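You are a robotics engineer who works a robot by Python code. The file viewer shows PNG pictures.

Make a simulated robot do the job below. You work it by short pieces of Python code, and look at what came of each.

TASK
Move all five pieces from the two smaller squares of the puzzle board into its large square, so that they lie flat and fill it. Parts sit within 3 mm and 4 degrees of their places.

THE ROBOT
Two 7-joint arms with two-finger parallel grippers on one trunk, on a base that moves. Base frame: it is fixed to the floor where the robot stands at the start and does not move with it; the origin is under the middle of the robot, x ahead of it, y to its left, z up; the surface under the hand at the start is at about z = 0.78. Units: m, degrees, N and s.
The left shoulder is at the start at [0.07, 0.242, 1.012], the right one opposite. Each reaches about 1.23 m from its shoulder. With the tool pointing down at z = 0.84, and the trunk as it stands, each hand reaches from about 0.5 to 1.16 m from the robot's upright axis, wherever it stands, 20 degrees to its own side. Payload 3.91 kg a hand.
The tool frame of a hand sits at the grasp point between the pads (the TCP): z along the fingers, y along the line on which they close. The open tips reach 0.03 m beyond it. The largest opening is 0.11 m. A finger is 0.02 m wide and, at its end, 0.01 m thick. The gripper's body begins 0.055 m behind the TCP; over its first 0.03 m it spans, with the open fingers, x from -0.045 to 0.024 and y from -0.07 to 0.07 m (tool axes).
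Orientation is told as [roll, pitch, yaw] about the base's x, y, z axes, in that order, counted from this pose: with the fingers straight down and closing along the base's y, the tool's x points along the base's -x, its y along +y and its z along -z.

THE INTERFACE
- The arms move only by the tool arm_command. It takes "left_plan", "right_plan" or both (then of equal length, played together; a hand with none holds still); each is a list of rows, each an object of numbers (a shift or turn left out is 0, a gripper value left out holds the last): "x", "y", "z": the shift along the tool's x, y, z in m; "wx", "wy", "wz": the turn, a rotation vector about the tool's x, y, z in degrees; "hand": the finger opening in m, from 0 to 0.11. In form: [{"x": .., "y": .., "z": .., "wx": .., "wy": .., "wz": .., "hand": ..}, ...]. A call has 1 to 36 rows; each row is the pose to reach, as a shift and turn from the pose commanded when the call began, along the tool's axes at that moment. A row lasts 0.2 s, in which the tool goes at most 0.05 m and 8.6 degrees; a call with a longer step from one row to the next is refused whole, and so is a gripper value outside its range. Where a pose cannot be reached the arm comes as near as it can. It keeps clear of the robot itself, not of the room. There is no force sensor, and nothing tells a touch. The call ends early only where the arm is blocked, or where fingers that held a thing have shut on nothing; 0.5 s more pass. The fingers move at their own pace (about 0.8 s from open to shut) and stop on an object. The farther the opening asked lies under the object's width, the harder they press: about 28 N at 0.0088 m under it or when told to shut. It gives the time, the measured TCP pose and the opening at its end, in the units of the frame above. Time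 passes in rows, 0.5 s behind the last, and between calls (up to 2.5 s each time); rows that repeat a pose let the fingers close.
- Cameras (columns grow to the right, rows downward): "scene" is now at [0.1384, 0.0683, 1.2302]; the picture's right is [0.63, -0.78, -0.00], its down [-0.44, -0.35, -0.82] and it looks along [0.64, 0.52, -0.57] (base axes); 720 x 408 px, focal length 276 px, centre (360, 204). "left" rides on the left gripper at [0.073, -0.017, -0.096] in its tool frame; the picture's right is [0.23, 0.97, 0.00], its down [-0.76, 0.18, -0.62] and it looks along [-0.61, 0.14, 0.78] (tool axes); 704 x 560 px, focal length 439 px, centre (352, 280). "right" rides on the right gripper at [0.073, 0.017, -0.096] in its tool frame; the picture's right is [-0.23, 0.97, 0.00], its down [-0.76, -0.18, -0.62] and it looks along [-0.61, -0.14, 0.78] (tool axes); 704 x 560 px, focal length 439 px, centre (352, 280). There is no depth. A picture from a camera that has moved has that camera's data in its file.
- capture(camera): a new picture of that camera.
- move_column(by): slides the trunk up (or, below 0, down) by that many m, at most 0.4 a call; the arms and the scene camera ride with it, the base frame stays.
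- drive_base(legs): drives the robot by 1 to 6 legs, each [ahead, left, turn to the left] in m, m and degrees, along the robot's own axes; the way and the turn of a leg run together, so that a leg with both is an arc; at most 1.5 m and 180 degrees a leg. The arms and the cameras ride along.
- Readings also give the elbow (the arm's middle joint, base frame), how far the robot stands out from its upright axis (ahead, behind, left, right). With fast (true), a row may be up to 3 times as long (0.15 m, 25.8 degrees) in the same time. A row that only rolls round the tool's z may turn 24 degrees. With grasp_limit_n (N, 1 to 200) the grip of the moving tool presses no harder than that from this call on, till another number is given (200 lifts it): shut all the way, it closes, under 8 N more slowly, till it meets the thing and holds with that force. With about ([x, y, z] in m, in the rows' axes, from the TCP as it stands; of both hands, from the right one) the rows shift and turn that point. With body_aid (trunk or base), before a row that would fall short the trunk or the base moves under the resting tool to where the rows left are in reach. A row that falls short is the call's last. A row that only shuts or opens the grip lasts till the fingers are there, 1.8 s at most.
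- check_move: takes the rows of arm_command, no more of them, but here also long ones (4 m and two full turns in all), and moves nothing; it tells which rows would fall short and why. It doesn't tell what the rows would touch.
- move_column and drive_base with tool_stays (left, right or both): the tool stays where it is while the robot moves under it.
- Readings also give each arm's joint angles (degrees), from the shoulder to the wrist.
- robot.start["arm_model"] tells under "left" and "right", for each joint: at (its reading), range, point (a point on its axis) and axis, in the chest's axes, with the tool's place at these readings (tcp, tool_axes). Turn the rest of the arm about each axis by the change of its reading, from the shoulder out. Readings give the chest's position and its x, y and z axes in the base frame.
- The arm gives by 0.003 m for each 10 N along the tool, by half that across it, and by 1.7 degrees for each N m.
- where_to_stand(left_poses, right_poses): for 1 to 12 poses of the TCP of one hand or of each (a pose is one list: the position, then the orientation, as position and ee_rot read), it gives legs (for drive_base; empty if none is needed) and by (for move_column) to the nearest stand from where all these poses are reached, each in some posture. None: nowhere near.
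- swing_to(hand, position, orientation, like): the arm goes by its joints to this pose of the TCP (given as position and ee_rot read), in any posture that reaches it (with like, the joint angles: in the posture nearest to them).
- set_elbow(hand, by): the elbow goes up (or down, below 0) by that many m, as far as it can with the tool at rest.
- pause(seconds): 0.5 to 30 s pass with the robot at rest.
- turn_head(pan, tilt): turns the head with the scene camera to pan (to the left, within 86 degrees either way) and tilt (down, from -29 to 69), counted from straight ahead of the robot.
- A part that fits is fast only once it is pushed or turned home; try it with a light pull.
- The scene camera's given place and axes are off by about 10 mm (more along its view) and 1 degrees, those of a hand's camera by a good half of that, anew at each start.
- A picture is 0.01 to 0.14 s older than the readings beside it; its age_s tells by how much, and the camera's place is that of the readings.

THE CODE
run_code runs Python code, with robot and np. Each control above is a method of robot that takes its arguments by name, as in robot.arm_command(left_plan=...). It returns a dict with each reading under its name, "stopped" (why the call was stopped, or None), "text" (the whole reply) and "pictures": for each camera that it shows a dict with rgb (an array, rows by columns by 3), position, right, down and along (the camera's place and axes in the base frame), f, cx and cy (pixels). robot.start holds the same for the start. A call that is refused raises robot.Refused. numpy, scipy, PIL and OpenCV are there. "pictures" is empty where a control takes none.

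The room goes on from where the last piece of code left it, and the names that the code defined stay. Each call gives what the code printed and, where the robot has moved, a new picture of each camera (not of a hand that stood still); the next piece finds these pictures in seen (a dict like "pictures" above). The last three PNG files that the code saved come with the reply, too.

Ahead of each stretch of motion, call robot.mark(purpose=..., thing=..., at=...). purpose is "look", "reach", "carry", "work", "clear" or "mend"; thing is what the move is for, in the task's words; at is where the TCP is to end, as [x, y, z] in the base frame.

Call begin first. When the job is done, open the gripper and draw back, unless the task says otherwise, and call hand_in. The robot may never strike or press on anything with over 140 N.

Request:
begin()

```text
The code runs in /workdir/runs/start0.
time: 0.0
left_position: [0.5411, 0.6835, 1.0692]
left_ee_rot: [-0.1, 0.0, 0.1]
left_finger_gap: 0.1101
left_joint angles: [22.1, 105.3, -5.9, 106.2, 108.5, -101.4, 14.3]
left_elbow: [0.0538, 0.7666, 1.1567]
right_position: [0.7388, 0.0346, 1.0494]
right_ee_rot: [-0.1, 0.1, 0.0]
right_finger_gap: 0.1102
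right_joint angles: [92.8, 21.4, -67.9, 96.1, -85.0, 112.4, -103.8]
right_elbow: [0.5836, -0.4094, 1.0517]
trunk travel left (down, up): [-0.457, 0.483]
robot x, y, heading: [0.0026, -0.0032, -0.2]
stands out: [0.794, 0.27, 0.854, 0.492]
chest position: [0.0078, 0.0039, 1.0111]
chest axes: [[1.0, 0.0, -0.0078], [0.0, 1.0, -0.0042], [0.0078, 0.0042, 1.0]]
head pan, tilt: [38.7, 34.1]
at 0 s; pictures: scene, right, left
```

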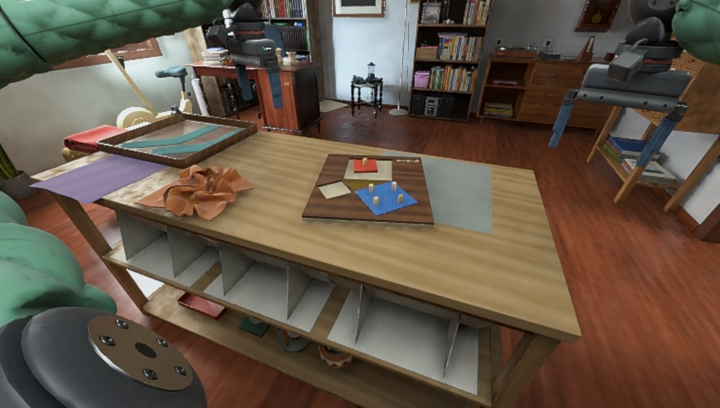

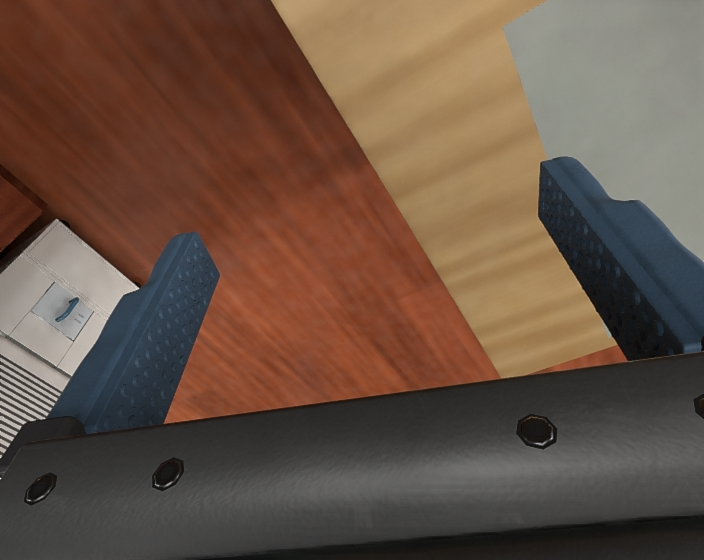

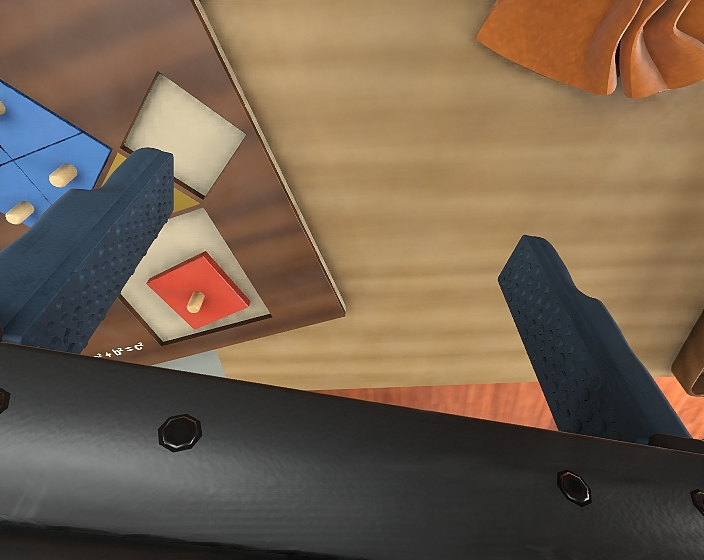

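```python
from PIL import Image
import cv2
print(robot.start.keys())
for k,v in robot.start['pictures'].items():
    print(k,{a:b for a,b in v.items() if a!='rgb'})
def crop(p,x0,y0,x1,y1,s,name):
    im=Image.fromarray(p['rgb']).crop((x0,y0,x1,y1)).resize(((x1-x0)*s,(y1-y0)*s),Image.BICUBIC)
    im.save(name)
P=robot.start['pictures']
crop(P['scene'],290,140,450,240,7,'a.png')
crop(P['left'],0,40,360,380,3,'b.png')
print(robot.start['arm_model'])
```

```text
dict_keys(['stopped', 'text', 'time', 'left_position', 'left_ee_rot', 'left_finger_gap', 'left_joint angles', 'left_elbow', 'right_position', 'right_ee_rot', 'right_finger_gap', 'right_joint angles', 'right_elbow', 'trunk travel left (down, up)', 'robot x, y, heading', 'stands out', 'chest position', 'chest axes', 'head pan, tilt', 'pictures', 'arm_model'])
scene {'position': array([0.1384, 0.0683, 1.2302]), 'right': array([ 0.6257, -0.7801, -0.0016]), 'down': array([-0.4443, -0.3546, -0.8227]), 'along': array([ 0.6412,  0.5155, -0.5685]), 'f': 276.3, 'cx': 360.0, 'cy': 204.0, 'age_s': 0.085}
right {'position': array([0.6659, 0.0521, 1.1456]), 'right': array([ 0.2269,  0.9739, -0.0015]), 'down': array([ 0.7619, -0.1765,  0.6231]), 'along': array([ 0.6066, -0.1425, -0.7821]), 'f': 438.8, 'cx': 352.0, 'cy': 280.0, 'age_s': 0.093}
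left {'position': array([0.4691, 0.6666, 1.1659]), 'right': array([-2.266e-01,  9.740e-01,  4.000e-04]), 'down': array([0.7634, 0.1774, 0.6211]), 'along': array([ 0.605 ,  0.1411, -0.7837]), 'f': 438.8, 'cx': 352.0, 'cy': 280.0, 'age_s': 0.082}
{'left': {'at': [22.13, 105.35, -5.9, 106.18, 108.46, -101.41, 14.3], 'range': [[-66.0, 170.0], [-23.0, 147.0], [-147.0, 147.0], [2.0, 144.0], [-164.0, 164.0], [-115.0, 115.0], [-172.0, 172.0]], 'point': [[0.0621, 0.1516, 0.0019], [0.0621, 0.2383, 0.0022], [0.0456, 0.3946, 0.0425], [0.0426, 0.7602, 0.1474], [0.2002, 0.7559, 0.1927], [0.5216, 0.6733, 0.2639], [0.5224, 0.6737, 0.2089]], 'axis': [[0.0, -1.0, -0.0042], [0.9233, -0.0016, 0.384], [0.1017, -0.9633, -0.2484], [0.2733, 0.2672, -0.9241], [-0.947, 0.2434, -0.2097], [-0.2467, -0.969, -0.0106], [-0.0144, -0.0072, 0.9999]], 'slides': [False, False, False, False, False, False, False], 'tcp': [0.5244, 0.6747, 0.0739], 'tool_axes': [[-0.9999, -0.0002, -0.0144], [-0.0003, 1.0, 0.0072], [0.0144, 0.0072, -0.9999]]}, 'right': {'at': [92.77, 21.39, -67.9, 96.11, -85.0, 112.4, -103.83], 'range': [[-66.0, 170.0], [-23.0, 147.0], [-147.0, 147.0], [2.0, 144.0], [-164.0, 164.0], [-115.0, 115.0], [-172.0, 172.0]], 'point': [[0.0621, -0.1601, 0.0006], [0.0621, -0.2467, 0.0002], [0.213, -0.3059, 0.0084], [0.5767, -0.4121, 0.0424], [0.6466, -0.2792, 0.1082], [0.7198, 0.0247, 0.2408], [0.7206, 0.0251, 0.1858]], 'axis': [[0.0, -1.0, -0.0042], [0.056, 0.0042, -0.9984], [0.9297, -0.3648, 0.0507], [-0.1889, -0.3542, 0.9159], [0.2154, 0.895, 0.3906], [-0.9709, 0.2392, -0.0126], [0.0147, 0.007, -0.9999]], 'slides': [False, False, False, False, False, False, False], 'tcp': [0.7226, 0.026, 0.0508], 'tool_axes': [[-0.9999, 0.0001, -0.0147], [0.0, 1.0, 0.007], [0.0147, 0.007, -0.9999]]}}
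at 0 s; pictures: a.png, b.png
```

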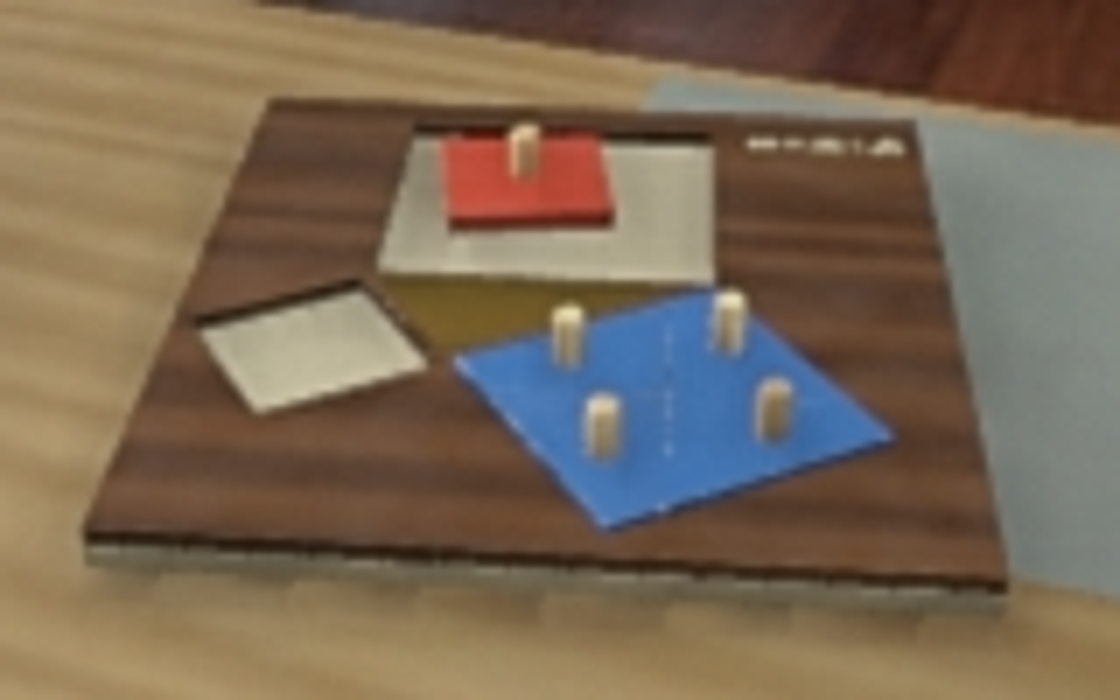

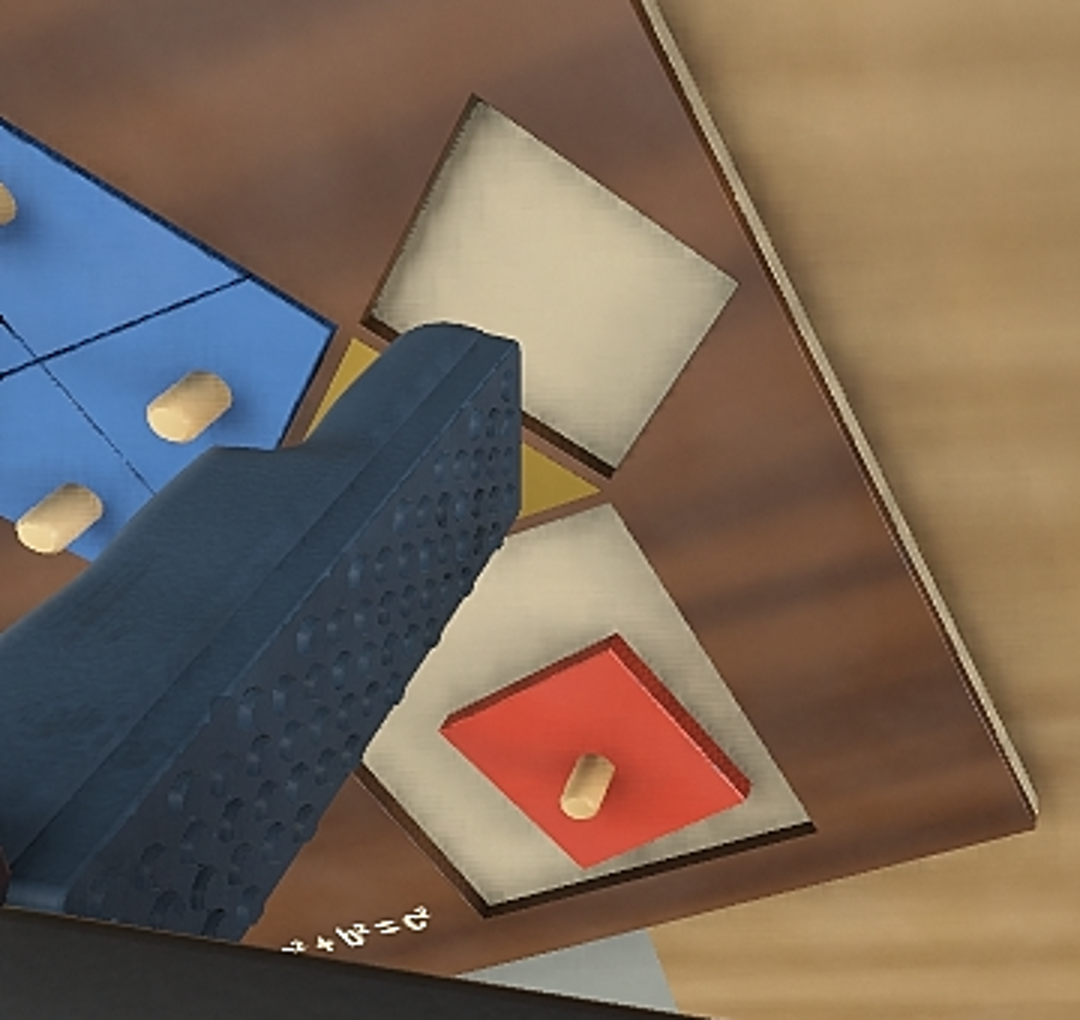

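```python
def ray(p,u,v):
    d=p['along']+p['right']*(u-p['cx'])/p['f']+p['down']*(v-p['cy'])/p['f']
    return np.array(p['position']),d/np.linalg.norm(d)
def onz(p,u,v,z):
    o,d=ray(p,u,v); return o+d*(z-o[2])/d[2]
def tri(rs):
    A=np.zeros((3,3));b=np.zeros(3)
    for o,d in rs:
        M=np.eye(3)-np.outer(d,d);A+=M;b+=M@o
    x=np.linalg.solve(A,b)
    return x,[np.linalg.norm(np.cross(x-o,d)) for o,d in rs]
def proj(p,X):
    d=np.asarray(X)-p['position']
    return np.stack([p['cx']+p['f']*(d@p['right'])/(d@p['along']),p['cy']+p['f']*(d@p['down'])/(d@p['along'])],-1)
S=lambda x,y:(290+x/7,140+y/7)
L=lambda x,y:(x/3,40+y/3)
pairs={'board far-left':((270,98),(1035,826)),'big FL':((414,123),(817,829)),'big FR':((714,134),(487,917)),'big NL':((377,272),(611,503)),
'small far':((361,280),(612,478)),'small left':((194,319),(739,286)),'small near':((259,414),(473,93)),'small right':((428,366),(361,322)),'blue left':((456,360),(335,328)),
'red knob':((525,130),(580,803)),'k1':((568,312),(172,418)),'k2':((730,297),(40,530))}
np.set_printoptions(precision=4,suppress=True)
for k,(a,b) in pairs.items():
    print(k,*tri([ray(P['scene'],*S(*a)),ray(P['left'],*L(*b))]))
for k,a in {'bNL':(83,530),'bNR':(1007,580),'bFR':(916,121),'blue near':(607,528),'blue right':(893,435),'blue far':(718,284)}.items():
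    print(k,onz(P['scene'],*S(*a),0.795))
for k,a in {'tNR':(580,335),'tFR':(532,170),'tNL':(32,180)}.items():
    print(k,onz(P['scene'],*a,0.78))
```

```text
board far-left [0.7887 0.7343 0.8131] [np.float64(0.0020794199618922185), np.float64(0.002079419961892313)]
big FL [0.8105 0.6566 0.8126] [np.float64(0.0006155668226104994), np.float64(0.0006155668226102357)]
big FR [0.8949 0.5344 0.8088] [np.float64(0.0022932531154089978), np.float64(0.00229325311540887)]
big NL [0.6941 0.5786 0.8059] [np.float64(0.0007289977049209251), np.float64(0.0007289977049211766)]
small far [0.6845 0.5791 0.8063] [np.float64(0.0012075116588653317), np.float64(0.001207511658865459)]
small left [0.6156 0.6122 0.8063] [np.float64(0.0018853524791117996), np.float64(0.0018853524791117044)]
small near [0.5823 0.5417 0.8038] [np.float64(0.001466352168189137), np.float64(0.001466352168189135)]
small right [0.6496 0.51   0.8064] [np.float64(0.002083990189886115), np.float64(0.002083990189885977)]
blue left [0.655  0.5018 0.8079] [np.float64(0.00044370318556342437), np.float64(0.0004437031855632166)]
red knob [0.7969 0.5773 0.8355] [np.float64(0.0013004451876476126), np.float64(0.001300445187647593)]
k1 [0.6811 0.4655 0.8312] [np.float64(0.001539169048137754), np.float64(0.001539169048137597)]
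k2 [0.7293 0.4204 0.8312] [np.float64(0.0030320312932159157), np.float64(0.0030320312932160965)]
bNL [0.4925 0.5479 0.795 ]
bNR [0.6802 0.2652 0.795 ]
bFR [1.0033 0.477  0.795 ]
blue near [0.6155 0.3959 0.795 ]
blue right [0.7368 0.3428 0.795 ]
blue far [0.7949 0.464  0.795 ]
tNR [ 0.574  -0.0601  0.78  ]
tFR [1.1819 0.139  0.78  ]
tNL [0.0811 1.407  0.78  ]
at 0 s; pictures: none, as the robot has not moved
```

```python
from scipy.spatial.transform import Rotation as Rot
R0=np.diag([-1.,1,-1])
def Rtool(rpy): return Rot.from_euler('xyz',rpy,degrees=True).as_matrix()@R0
def Rcam(p): return np.stack([p['right'],p['down'],p['along']],1)
Rt=Rtool(robot.start['left_ee_rot']); tp=np.array(robot.start['left_position'])
print(robot.start['left_ee_rot'],tp)
print(Rt.T@Rcam(P['left']),Rt.T@(P['left']['position']-tp))
red=[onz(P['left'],*L(*q),0.809) for q in [(441,731),(612,649),(747,799),(585,869)]]
for i in range(4):
    d=red[(i+1)%4]-red[i]; print(red[i],np.linalg.norm(d),np.degrees(np.arctan2(d[1],d[0]))%90)
print(np.mean(red,0))
Rtc0=Rt.T@Rcam(P['left']); ttc0=Rt.T@(P['left']['position']-tp)
def simcam(pos,yaw):
    R=Rtool([0,0,yaw]); C=R@Rtc0
    return dict(position=np.array(pos)+R@ttc0,right=C[:,0],down=C[:,1],along=C[:,2],f=438.8,cx=352,cy=280)
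big=np.array([onz(P['scene'],*S(*q),0.807) for q in [(414,123),(714,134),(716,284),(377,272)]])
blue=np.array([onz(P['scene'],*S(*q),0.808) for q in [(456,360),(718,284),(893,435),(607,528)]])
small=np.array([onz(P['scene'],*S(*q),0.806) for q in [(361,280),(194,319),(259,414),(428,366)]])
print(big,blue,small,sep='\n')
ims=[]
for pos,yaw in [((0.66,0.62,0.97),-40),((0.66,0.60,0.96),-50),((0.70,0.60,0.94),-56),((0.79,0.575,0.89),-65)]:
    c=simcam(pos,yaw); im=P['left']['rgb'].copy()//2
    for q,col in [(big,(255,255,255)),(blue,(0,128,255)),(small,(255,255,0)),(np.array(red),(255,0,0))]:
        cv2.polylines(im,[proj(c,q).astype(np.int32)],True,col,2)
    ims.append(im)
Image.fromarray(np.vstack([np.hstack(ims[:2]),np.hstack(ims[2:])])).save('a.png')
```

```text
[-0.1, 0.0, 0.1] [0.5411 0.6835 1.0692]
[[ 0.2249 -0.7637 -0.6052]
 [ 0.9744  0.175   0.1414]
 [-0.0021 -0.6214  0.7835]] [ 0.072  -0.0169 -0.0967]
[0.7978 0.5234 0.809 ] 0.07541506401307788 40.679823279575146
[0.7487 0.5806 0.809 ] 0.07533355166742157 40.83456170271152
[0.8057 0.6298 0.809 ] 0.07564569578770287 41.18075698955034
[0.8555 0.5729 0.809 ] 0.07599463836516873 40.66151149683452
[0.8019 0.5767 0.809 ]
[[0.8184 0.6642 0.807 ]
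 [0.9027 0.5378 0.807 ]
 [0.7763 0.4537 0.807 ]
 [0.6915 0.5771 0.807 ]]
[[0.6555 0.5019 0.808 ]
 [0.7753 0.4521 0.808 ]
 [0.7189 0.3346 0.808 ]
 [0.6013 0.3861 0.808 ]]
[[0.6831 0.5791 0.806 ]
 [0.6136 0.6124 0.806 ]
 [0.5783 0.5393 0.806 ]
 [0.6472 0.51   0.806 ]]
at 0 s; pictures: a.png
```

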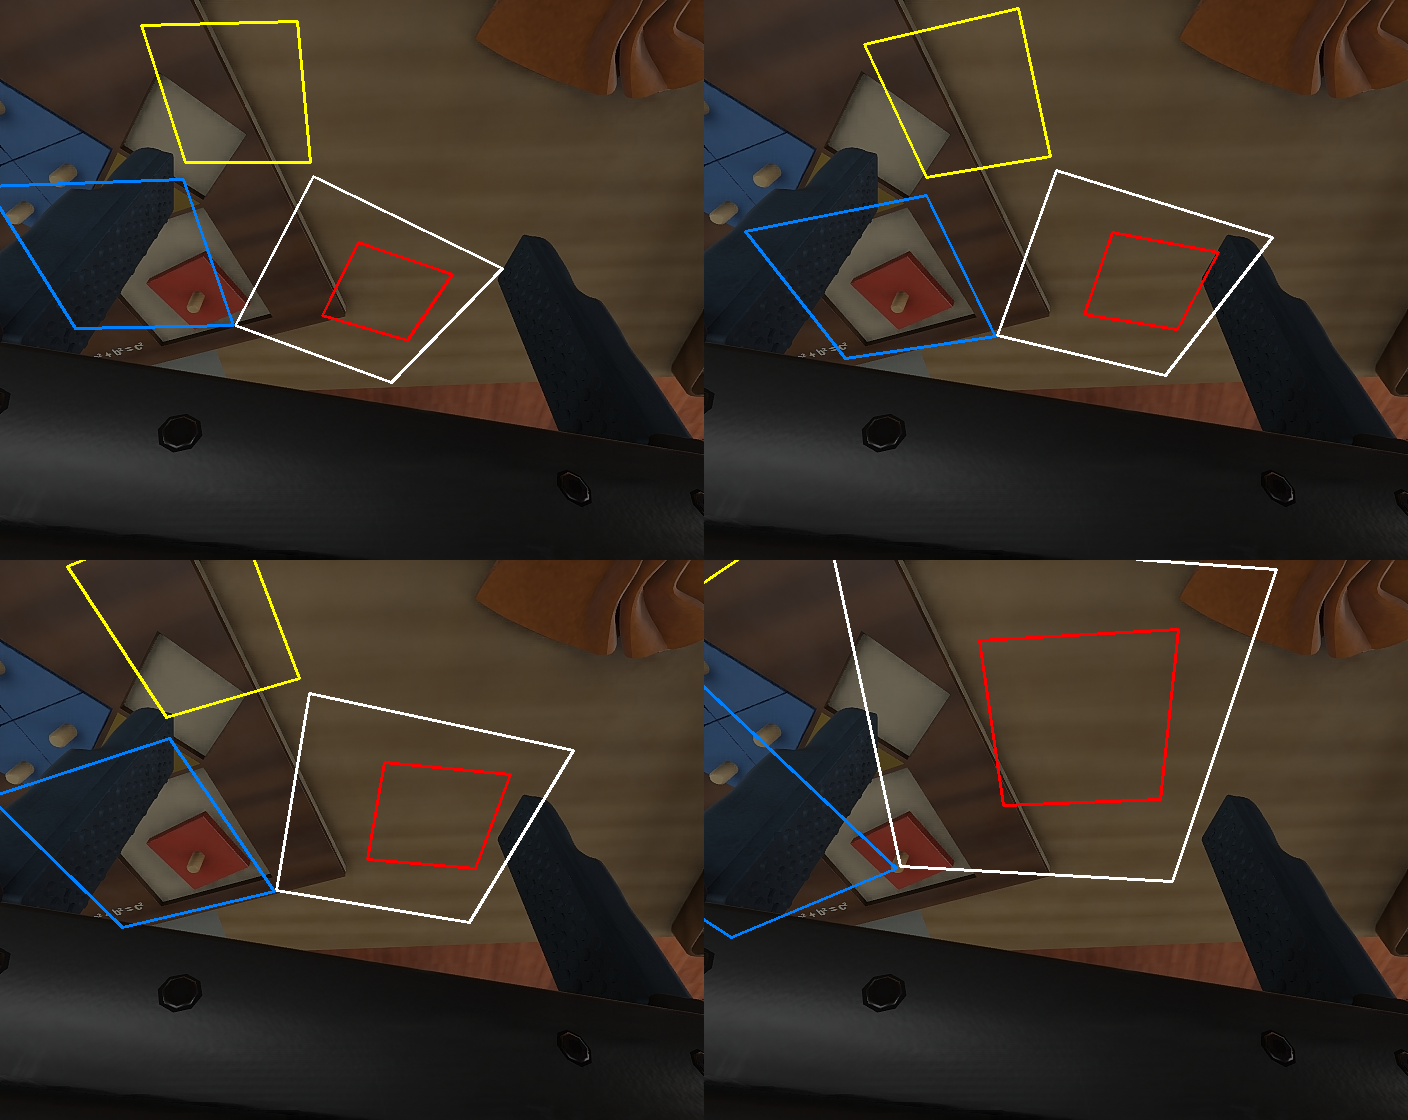

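```python
cmd=dict(p=np.array(robot.start['left_position']),R=Rtool([0,0,0]),g=0.11)
views=[dict(pic=P['left'],p=tp.copy(),rpy=np.array(robot.start['left_ee_rot']),gap=robot.start['left_finger_gap'],cp=cmd['p'].copy(),cR=cmd['R'].copy(),name='start')]
def rows_from(poses):
    rows=[]
    for p,R,g in poses:
        d=cmd['R'].T@(p-cmd['p']); w=Rot.from_matrix(cmd['R'].T@R).as_rotvec(degrees=True)
        r=dict(x=float(d[0]),y=float(d[1]),z=float(d[2]),wx=float(w[0]),wy=float(w[1]),wz=float(w[2]))
        if g is not None: r['hand']=float(g)
        rows.append(r)
    return rows
def line(p,yaw,g=None,step=0.03,n=None,rp=(0,0)):
    p=np.array(p,float);R=Rtool([rp[0],rp[1],yaw]); w=Rot.from_matrix(cmd['R'].T@R).as_rotvec()
    if n is None: n=int(max(1,np.ceil(1.5*np.linalg.norm(p-cmd['p'])/step),np.ceil(1.5*np.degrees(np.linalg.norm(w))/7)))
    out=[]
    for i in range(1,n+1):
        t=i/n;s=3*t*t-2*t**3
        out.append((cmd['p']+s*(p-cmd['p']),cmd['R']@Rot.from_rotvec(s*w).as_matrix(),g))
    return out
def run(poses,name='',**kw):
    global last
    r=robot.arm_command(left_plan=rows_from(poses),**kw); last=r
    cmd['p'],cmd['R']=poses[-1][0].copy(),poses[-1][1].copy()
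    print(name,'stopped',r['stopped'],'t',r['time'],'pos',r['left_position'],'cmd',cmd['p'],'rot',r['left_ee_rot'],'gap',r['left_finger_gap'])
    return r
def snap(name):
    r=robot.capture(camera='left'); q=r if 'left_position' in r else last
    v=dict(pic=r['pictures']['left'],p=np.array(q['left_position']),rpy=np.array(q['left_ee_rot']),gap=q['left_finger_gap'],cp=cmd['p'].copy(),cR=cmd['R'].copy(),name=name)
    views.append(v); Rt=Rtool(v['rpy'])
    print('view',len(views)-1,v['p'],v['rpy'],'cam in tool',Rt.T@(v['pic']['position']-v['p']),Rot.from_matrix((Rt.T@Rcam(v['pic']))@Rtc0.T).as_rotvec(degrees=True))
    return v
print(robot.check_move(left_plan=rows_from(line((0.80,0.577,0.845),-45)))['text'])
robot.mark(purpose='reach',thing='red square piece',at=[0.80,0.577,0.845])
r=run(line((0.675,0.625,0.975),-28,step=0.045),'wp1'); print(r['text'])
snap('wp1')
```

```text
every row is in reach
wp1 stopped None t 2.5 pos [0.6754, 0.623, 0.9767] cmd [0.675 0.625 0.975] rot [-0.1, -0.1, -28.0] gap 0.1101
time: 2.5
left_position: [0.6754, 0.623, 0.9767]
left_ee_rot: [-0.1, -0.1, -28.0]
left_finger_gap: 0.1101
left_joint angles: [-16.4, 118.3, 11.5, 100.5, 115.6, -78.6, -12.9]
left_elbow: [0.178, 0.7168, 1.2526]
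right_position: [0.7386, 0.0347, 1.0493]
right_ee_rot: [-0.1, 0.1, 0.0]
right_finger_gap: 0.1102
right_joint angles: [92.9, 21.3, -67.9, 96.2, -84.9, 112.5, -103.7]
right_elbow: [0.5855, -0.4097, 1.0504]
left joints allow a turn about the tool's z of: [160.0, -200.0]
trunk travel left (down, up): [-0.457, 0.483]
robot x, y, heading: [0.0026, -0.0032, -0.2]
stands out: [0.794, 0.27, 0.811, 0.492]
chest position: [0.0085, 0.0033, 1.0105]
chest axes: [[1.0, -0.0001, -0.0088], [0.0, 1.0, -0.0037], [0.0088, 0.0037, 1.0]]
head pan, tilt: [38.7, 34.1]
view 1 [0.6754 0.623  0.9767] [ -0.1  -0.1 -28. ] cam in tool [ 0.073  -0.0168 -0.095 ] [ 0.0368 -0.0405 -0.3345]
at 3 s; pictures: scene, left
```

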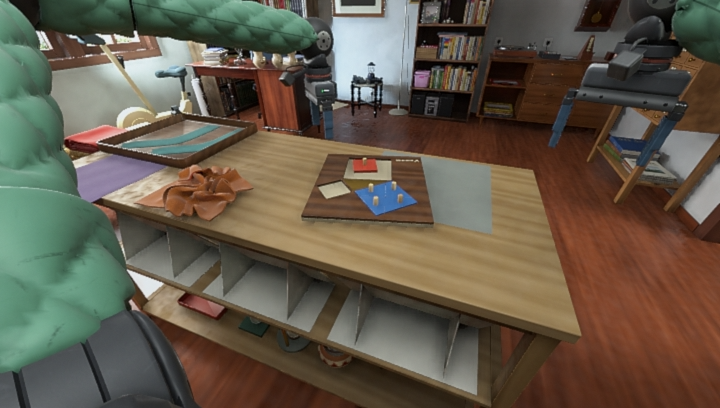

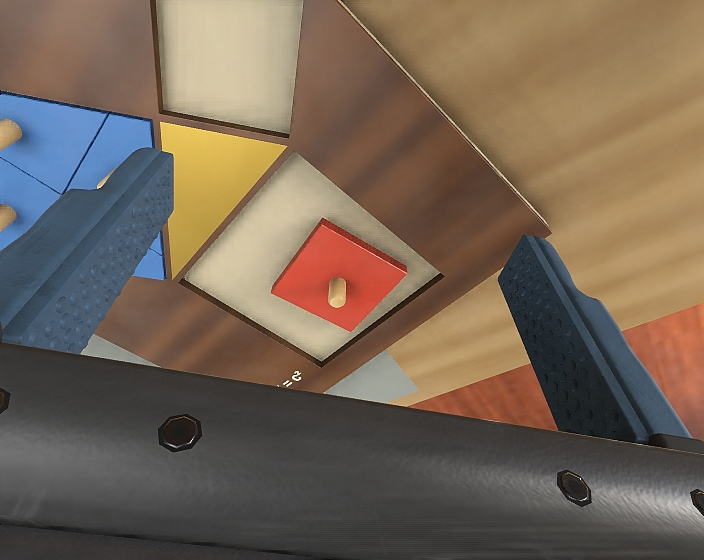

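```python
V=views[1]['pic']
crop(V,140,90,460,380,4,'a.png')
for k,(a,b) in {'knob':(L(580,803),(337,300)),'bigFL':(L(817,829),(444,276)),'bigFR':(L(487,917),(322,367)),'bigNL':(L(611,503),(291,149)),'smallfar':(L(612,478),(290,138)),'smallright':(L(361,322),(158,113))}.items():
    print(k,*tri([ray(P['left'],*a),ray(V,*b)]))
r=robot.capture(camera='left'); print(r.keys(), r['pictures']['left']['position'],V['position'],np.std(r['pictures']['left']['rgb'].astype(float)-V['rgb']))
```

```text
knob [0.8267 0.5703 0.8034] [np.float64(0.001026920746720708), np.float64(0.0010269207467207423)]
bigFL [0.8258 0.6574 0.7992] [np.float64(0.0016962370306423933), np.float64(0.0016962370306426357)]
bigFR [0.97   0.5112 0.7425] [np.float64(0.00018501783608274063), np.float64(0.0001850178360828234)]
bigNL [0.699  0.5768 0.7993] [np.float64(0.00013329960040731908), np.float64(0.00013329960040724936)]
smallfar [0.6947 0.5759 0.7914] [np.float64(0.00099808955872692), np.float64(0.0009980895587267803)]
smallright [0.6582 0.5032 0.7936] [np.float64(0.00012045339791582383), np.float64(0.00012045339791587495)]
dict_keys(['stopped', 'text', 'taken', 'pictures']) [0.603  0.6427 1.0716] [0.603  0.6427 1.0716] 2.4897167094267894
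at 3 s; pictures: a.png
```

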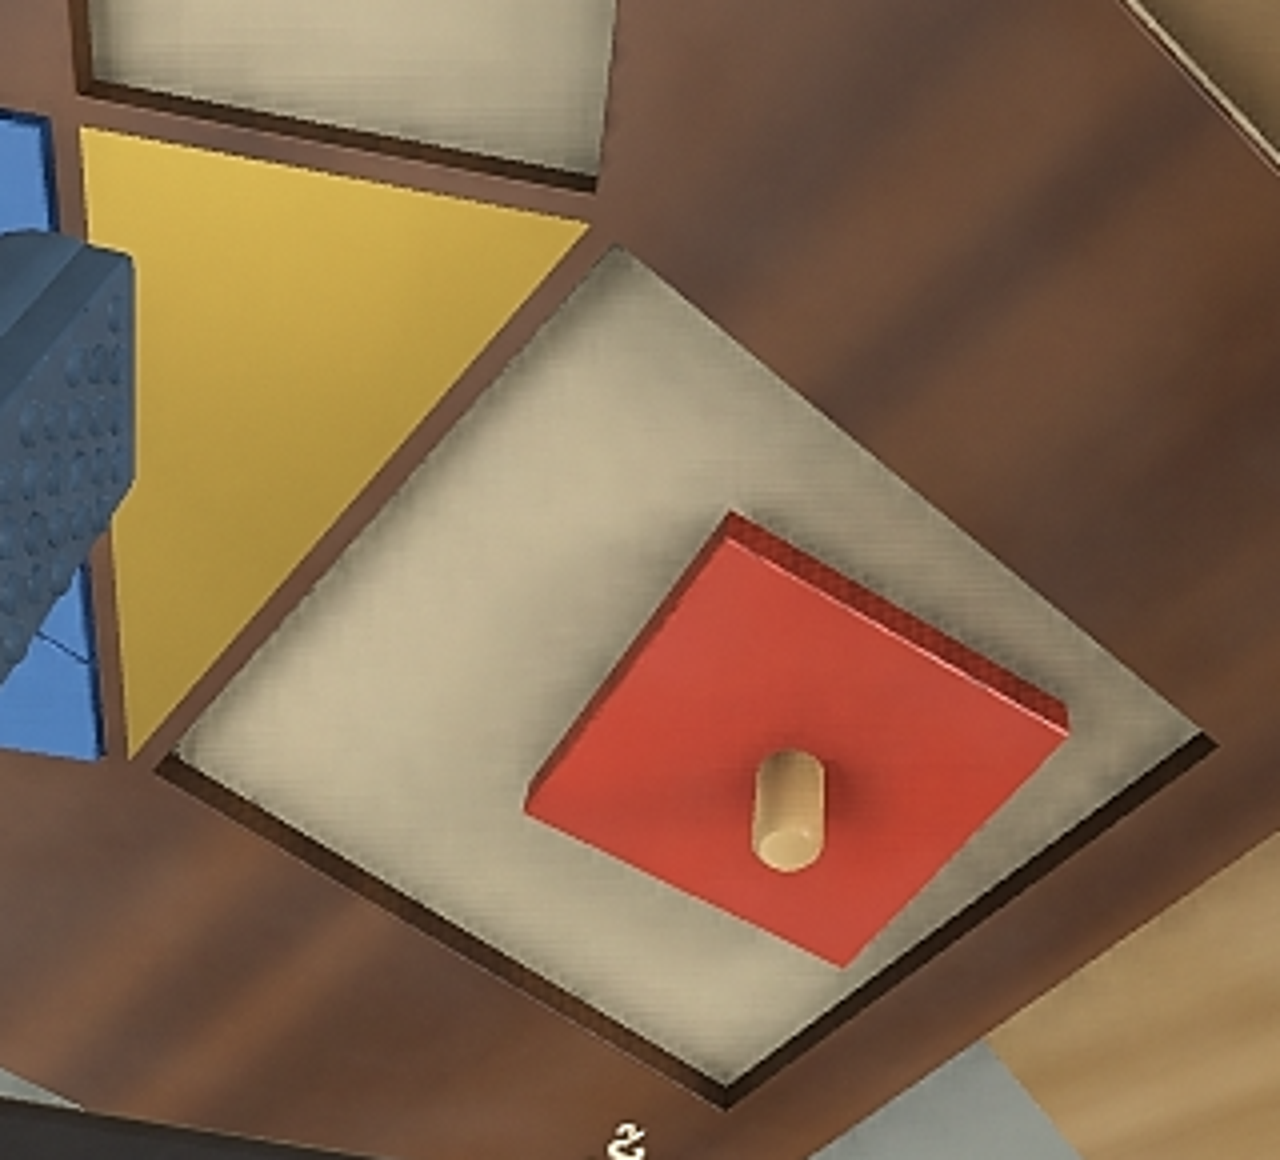

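```python
print(onz(V,337,302,0.83),onz(V,337.5,285,0.807))
def snap(name,n=4):
    rs=[robot.capture(camera='left') for _ in range(n)]; q=last
    pic=dict(rs[-1]['pictures']['left']); pic['avg']=np.mean([r['pictures']['left']['rgb'].astype(np.float32) for r in rs],0); pic['rgb']=np.clip(pic['avg']+.5,0,255).astype(np.uint8)
    v=dict(pic=pic,p=np.array(q['left_position']),rpy=np.array(q['left_ee_rot']),gap=q['left_finger_gap'],cp=cmd['p'].copy(),cR=cmd['R'].copy(),name=name)
    views.append(v); Rt=Rtool(v['rpy'])
    print('view',len(views)-1,v['p'],v['rpy'],'cam in tool',Rt.T@(v['pic']['position']-v['p']),Rot.from_matrix((Rt.T@Rcam(v['pic']))@Rtc0.T).as_rotvec(degrees=True))
    return v
views.pop(); snap('wp1')
r=run(line((0.795,0.580,0.89),-45,g=0.036,step=0.045),'wp2')
v=snap('wp2')
```

```text
[0.8062 0.578  0.83  ] [0.8087 0.577  0.807 ]
view 1 [0.6754 0.623  0.9767] [ -0.1  -0.1 -28. ] cam in tool [ 0.073  -0.0168 -0.095 ] [ 0.0368 -0.0405 -0.3345]
wp2 stopped None t 4.2 pos [0.7937, 0.5807, 0.8925] cmd [0.795 0.58  0.89 ] rot [-0.3, 0.3, -44.8] gap 0.0356
view 2 [0.7937 0.5807 0.8925] [ -0.3   0.3 -44.8] cam in tool [ 0.0724 -0.0193 -0.0953] [-0.0497 -0.3409 -0.0352]
at 4 s; pictures: scene, left
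```

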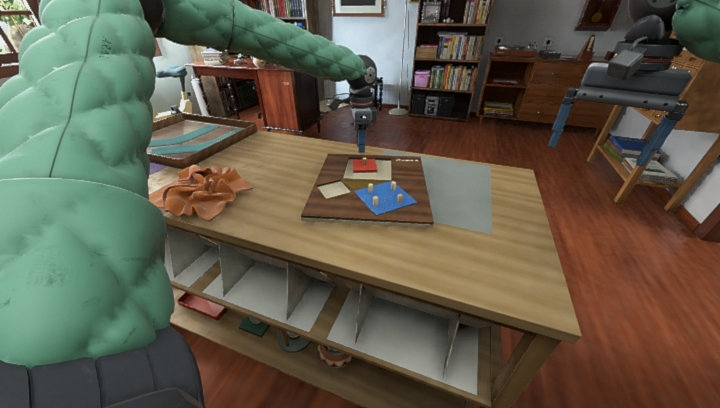

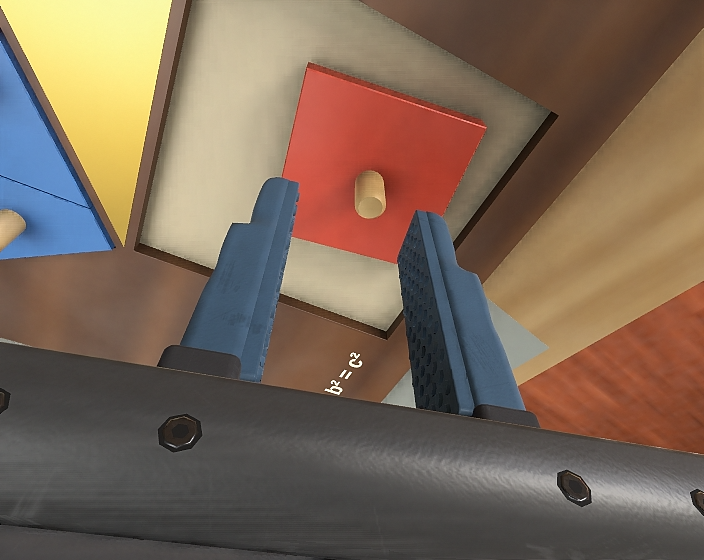

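```python
crop(views[2]['pic'],240,40,580,360,4,'a.png')
crop(views[2]['pic'],0,0,260,300,4,'b.png')
def cr(p,x0,y0,x1,y1,s): return np.array(Image.fromarray(p['rgb']).crop((x0,y0,x1,y1)).resize(((x1-x0)*s,(y1-y0)*s),Image.BICUBIC))
g=lambda a:(255*(a/255.)**0.6).astype(np.uint8)
Image.fromarray(g(np.vstack([np.hstack([cr(views[1]['pic'],100,135,200,235,7),cr(views[1]['pic'],480,220,580,320,7)]),np.hstack([cr(views[2]['pic'],230,165,330,265,7),cr(views[2]['pic'],380,195,480,295,7)])]))).save('c.png')
```

```text
at 4 s; pictures: a.png, b.png, c.png
```

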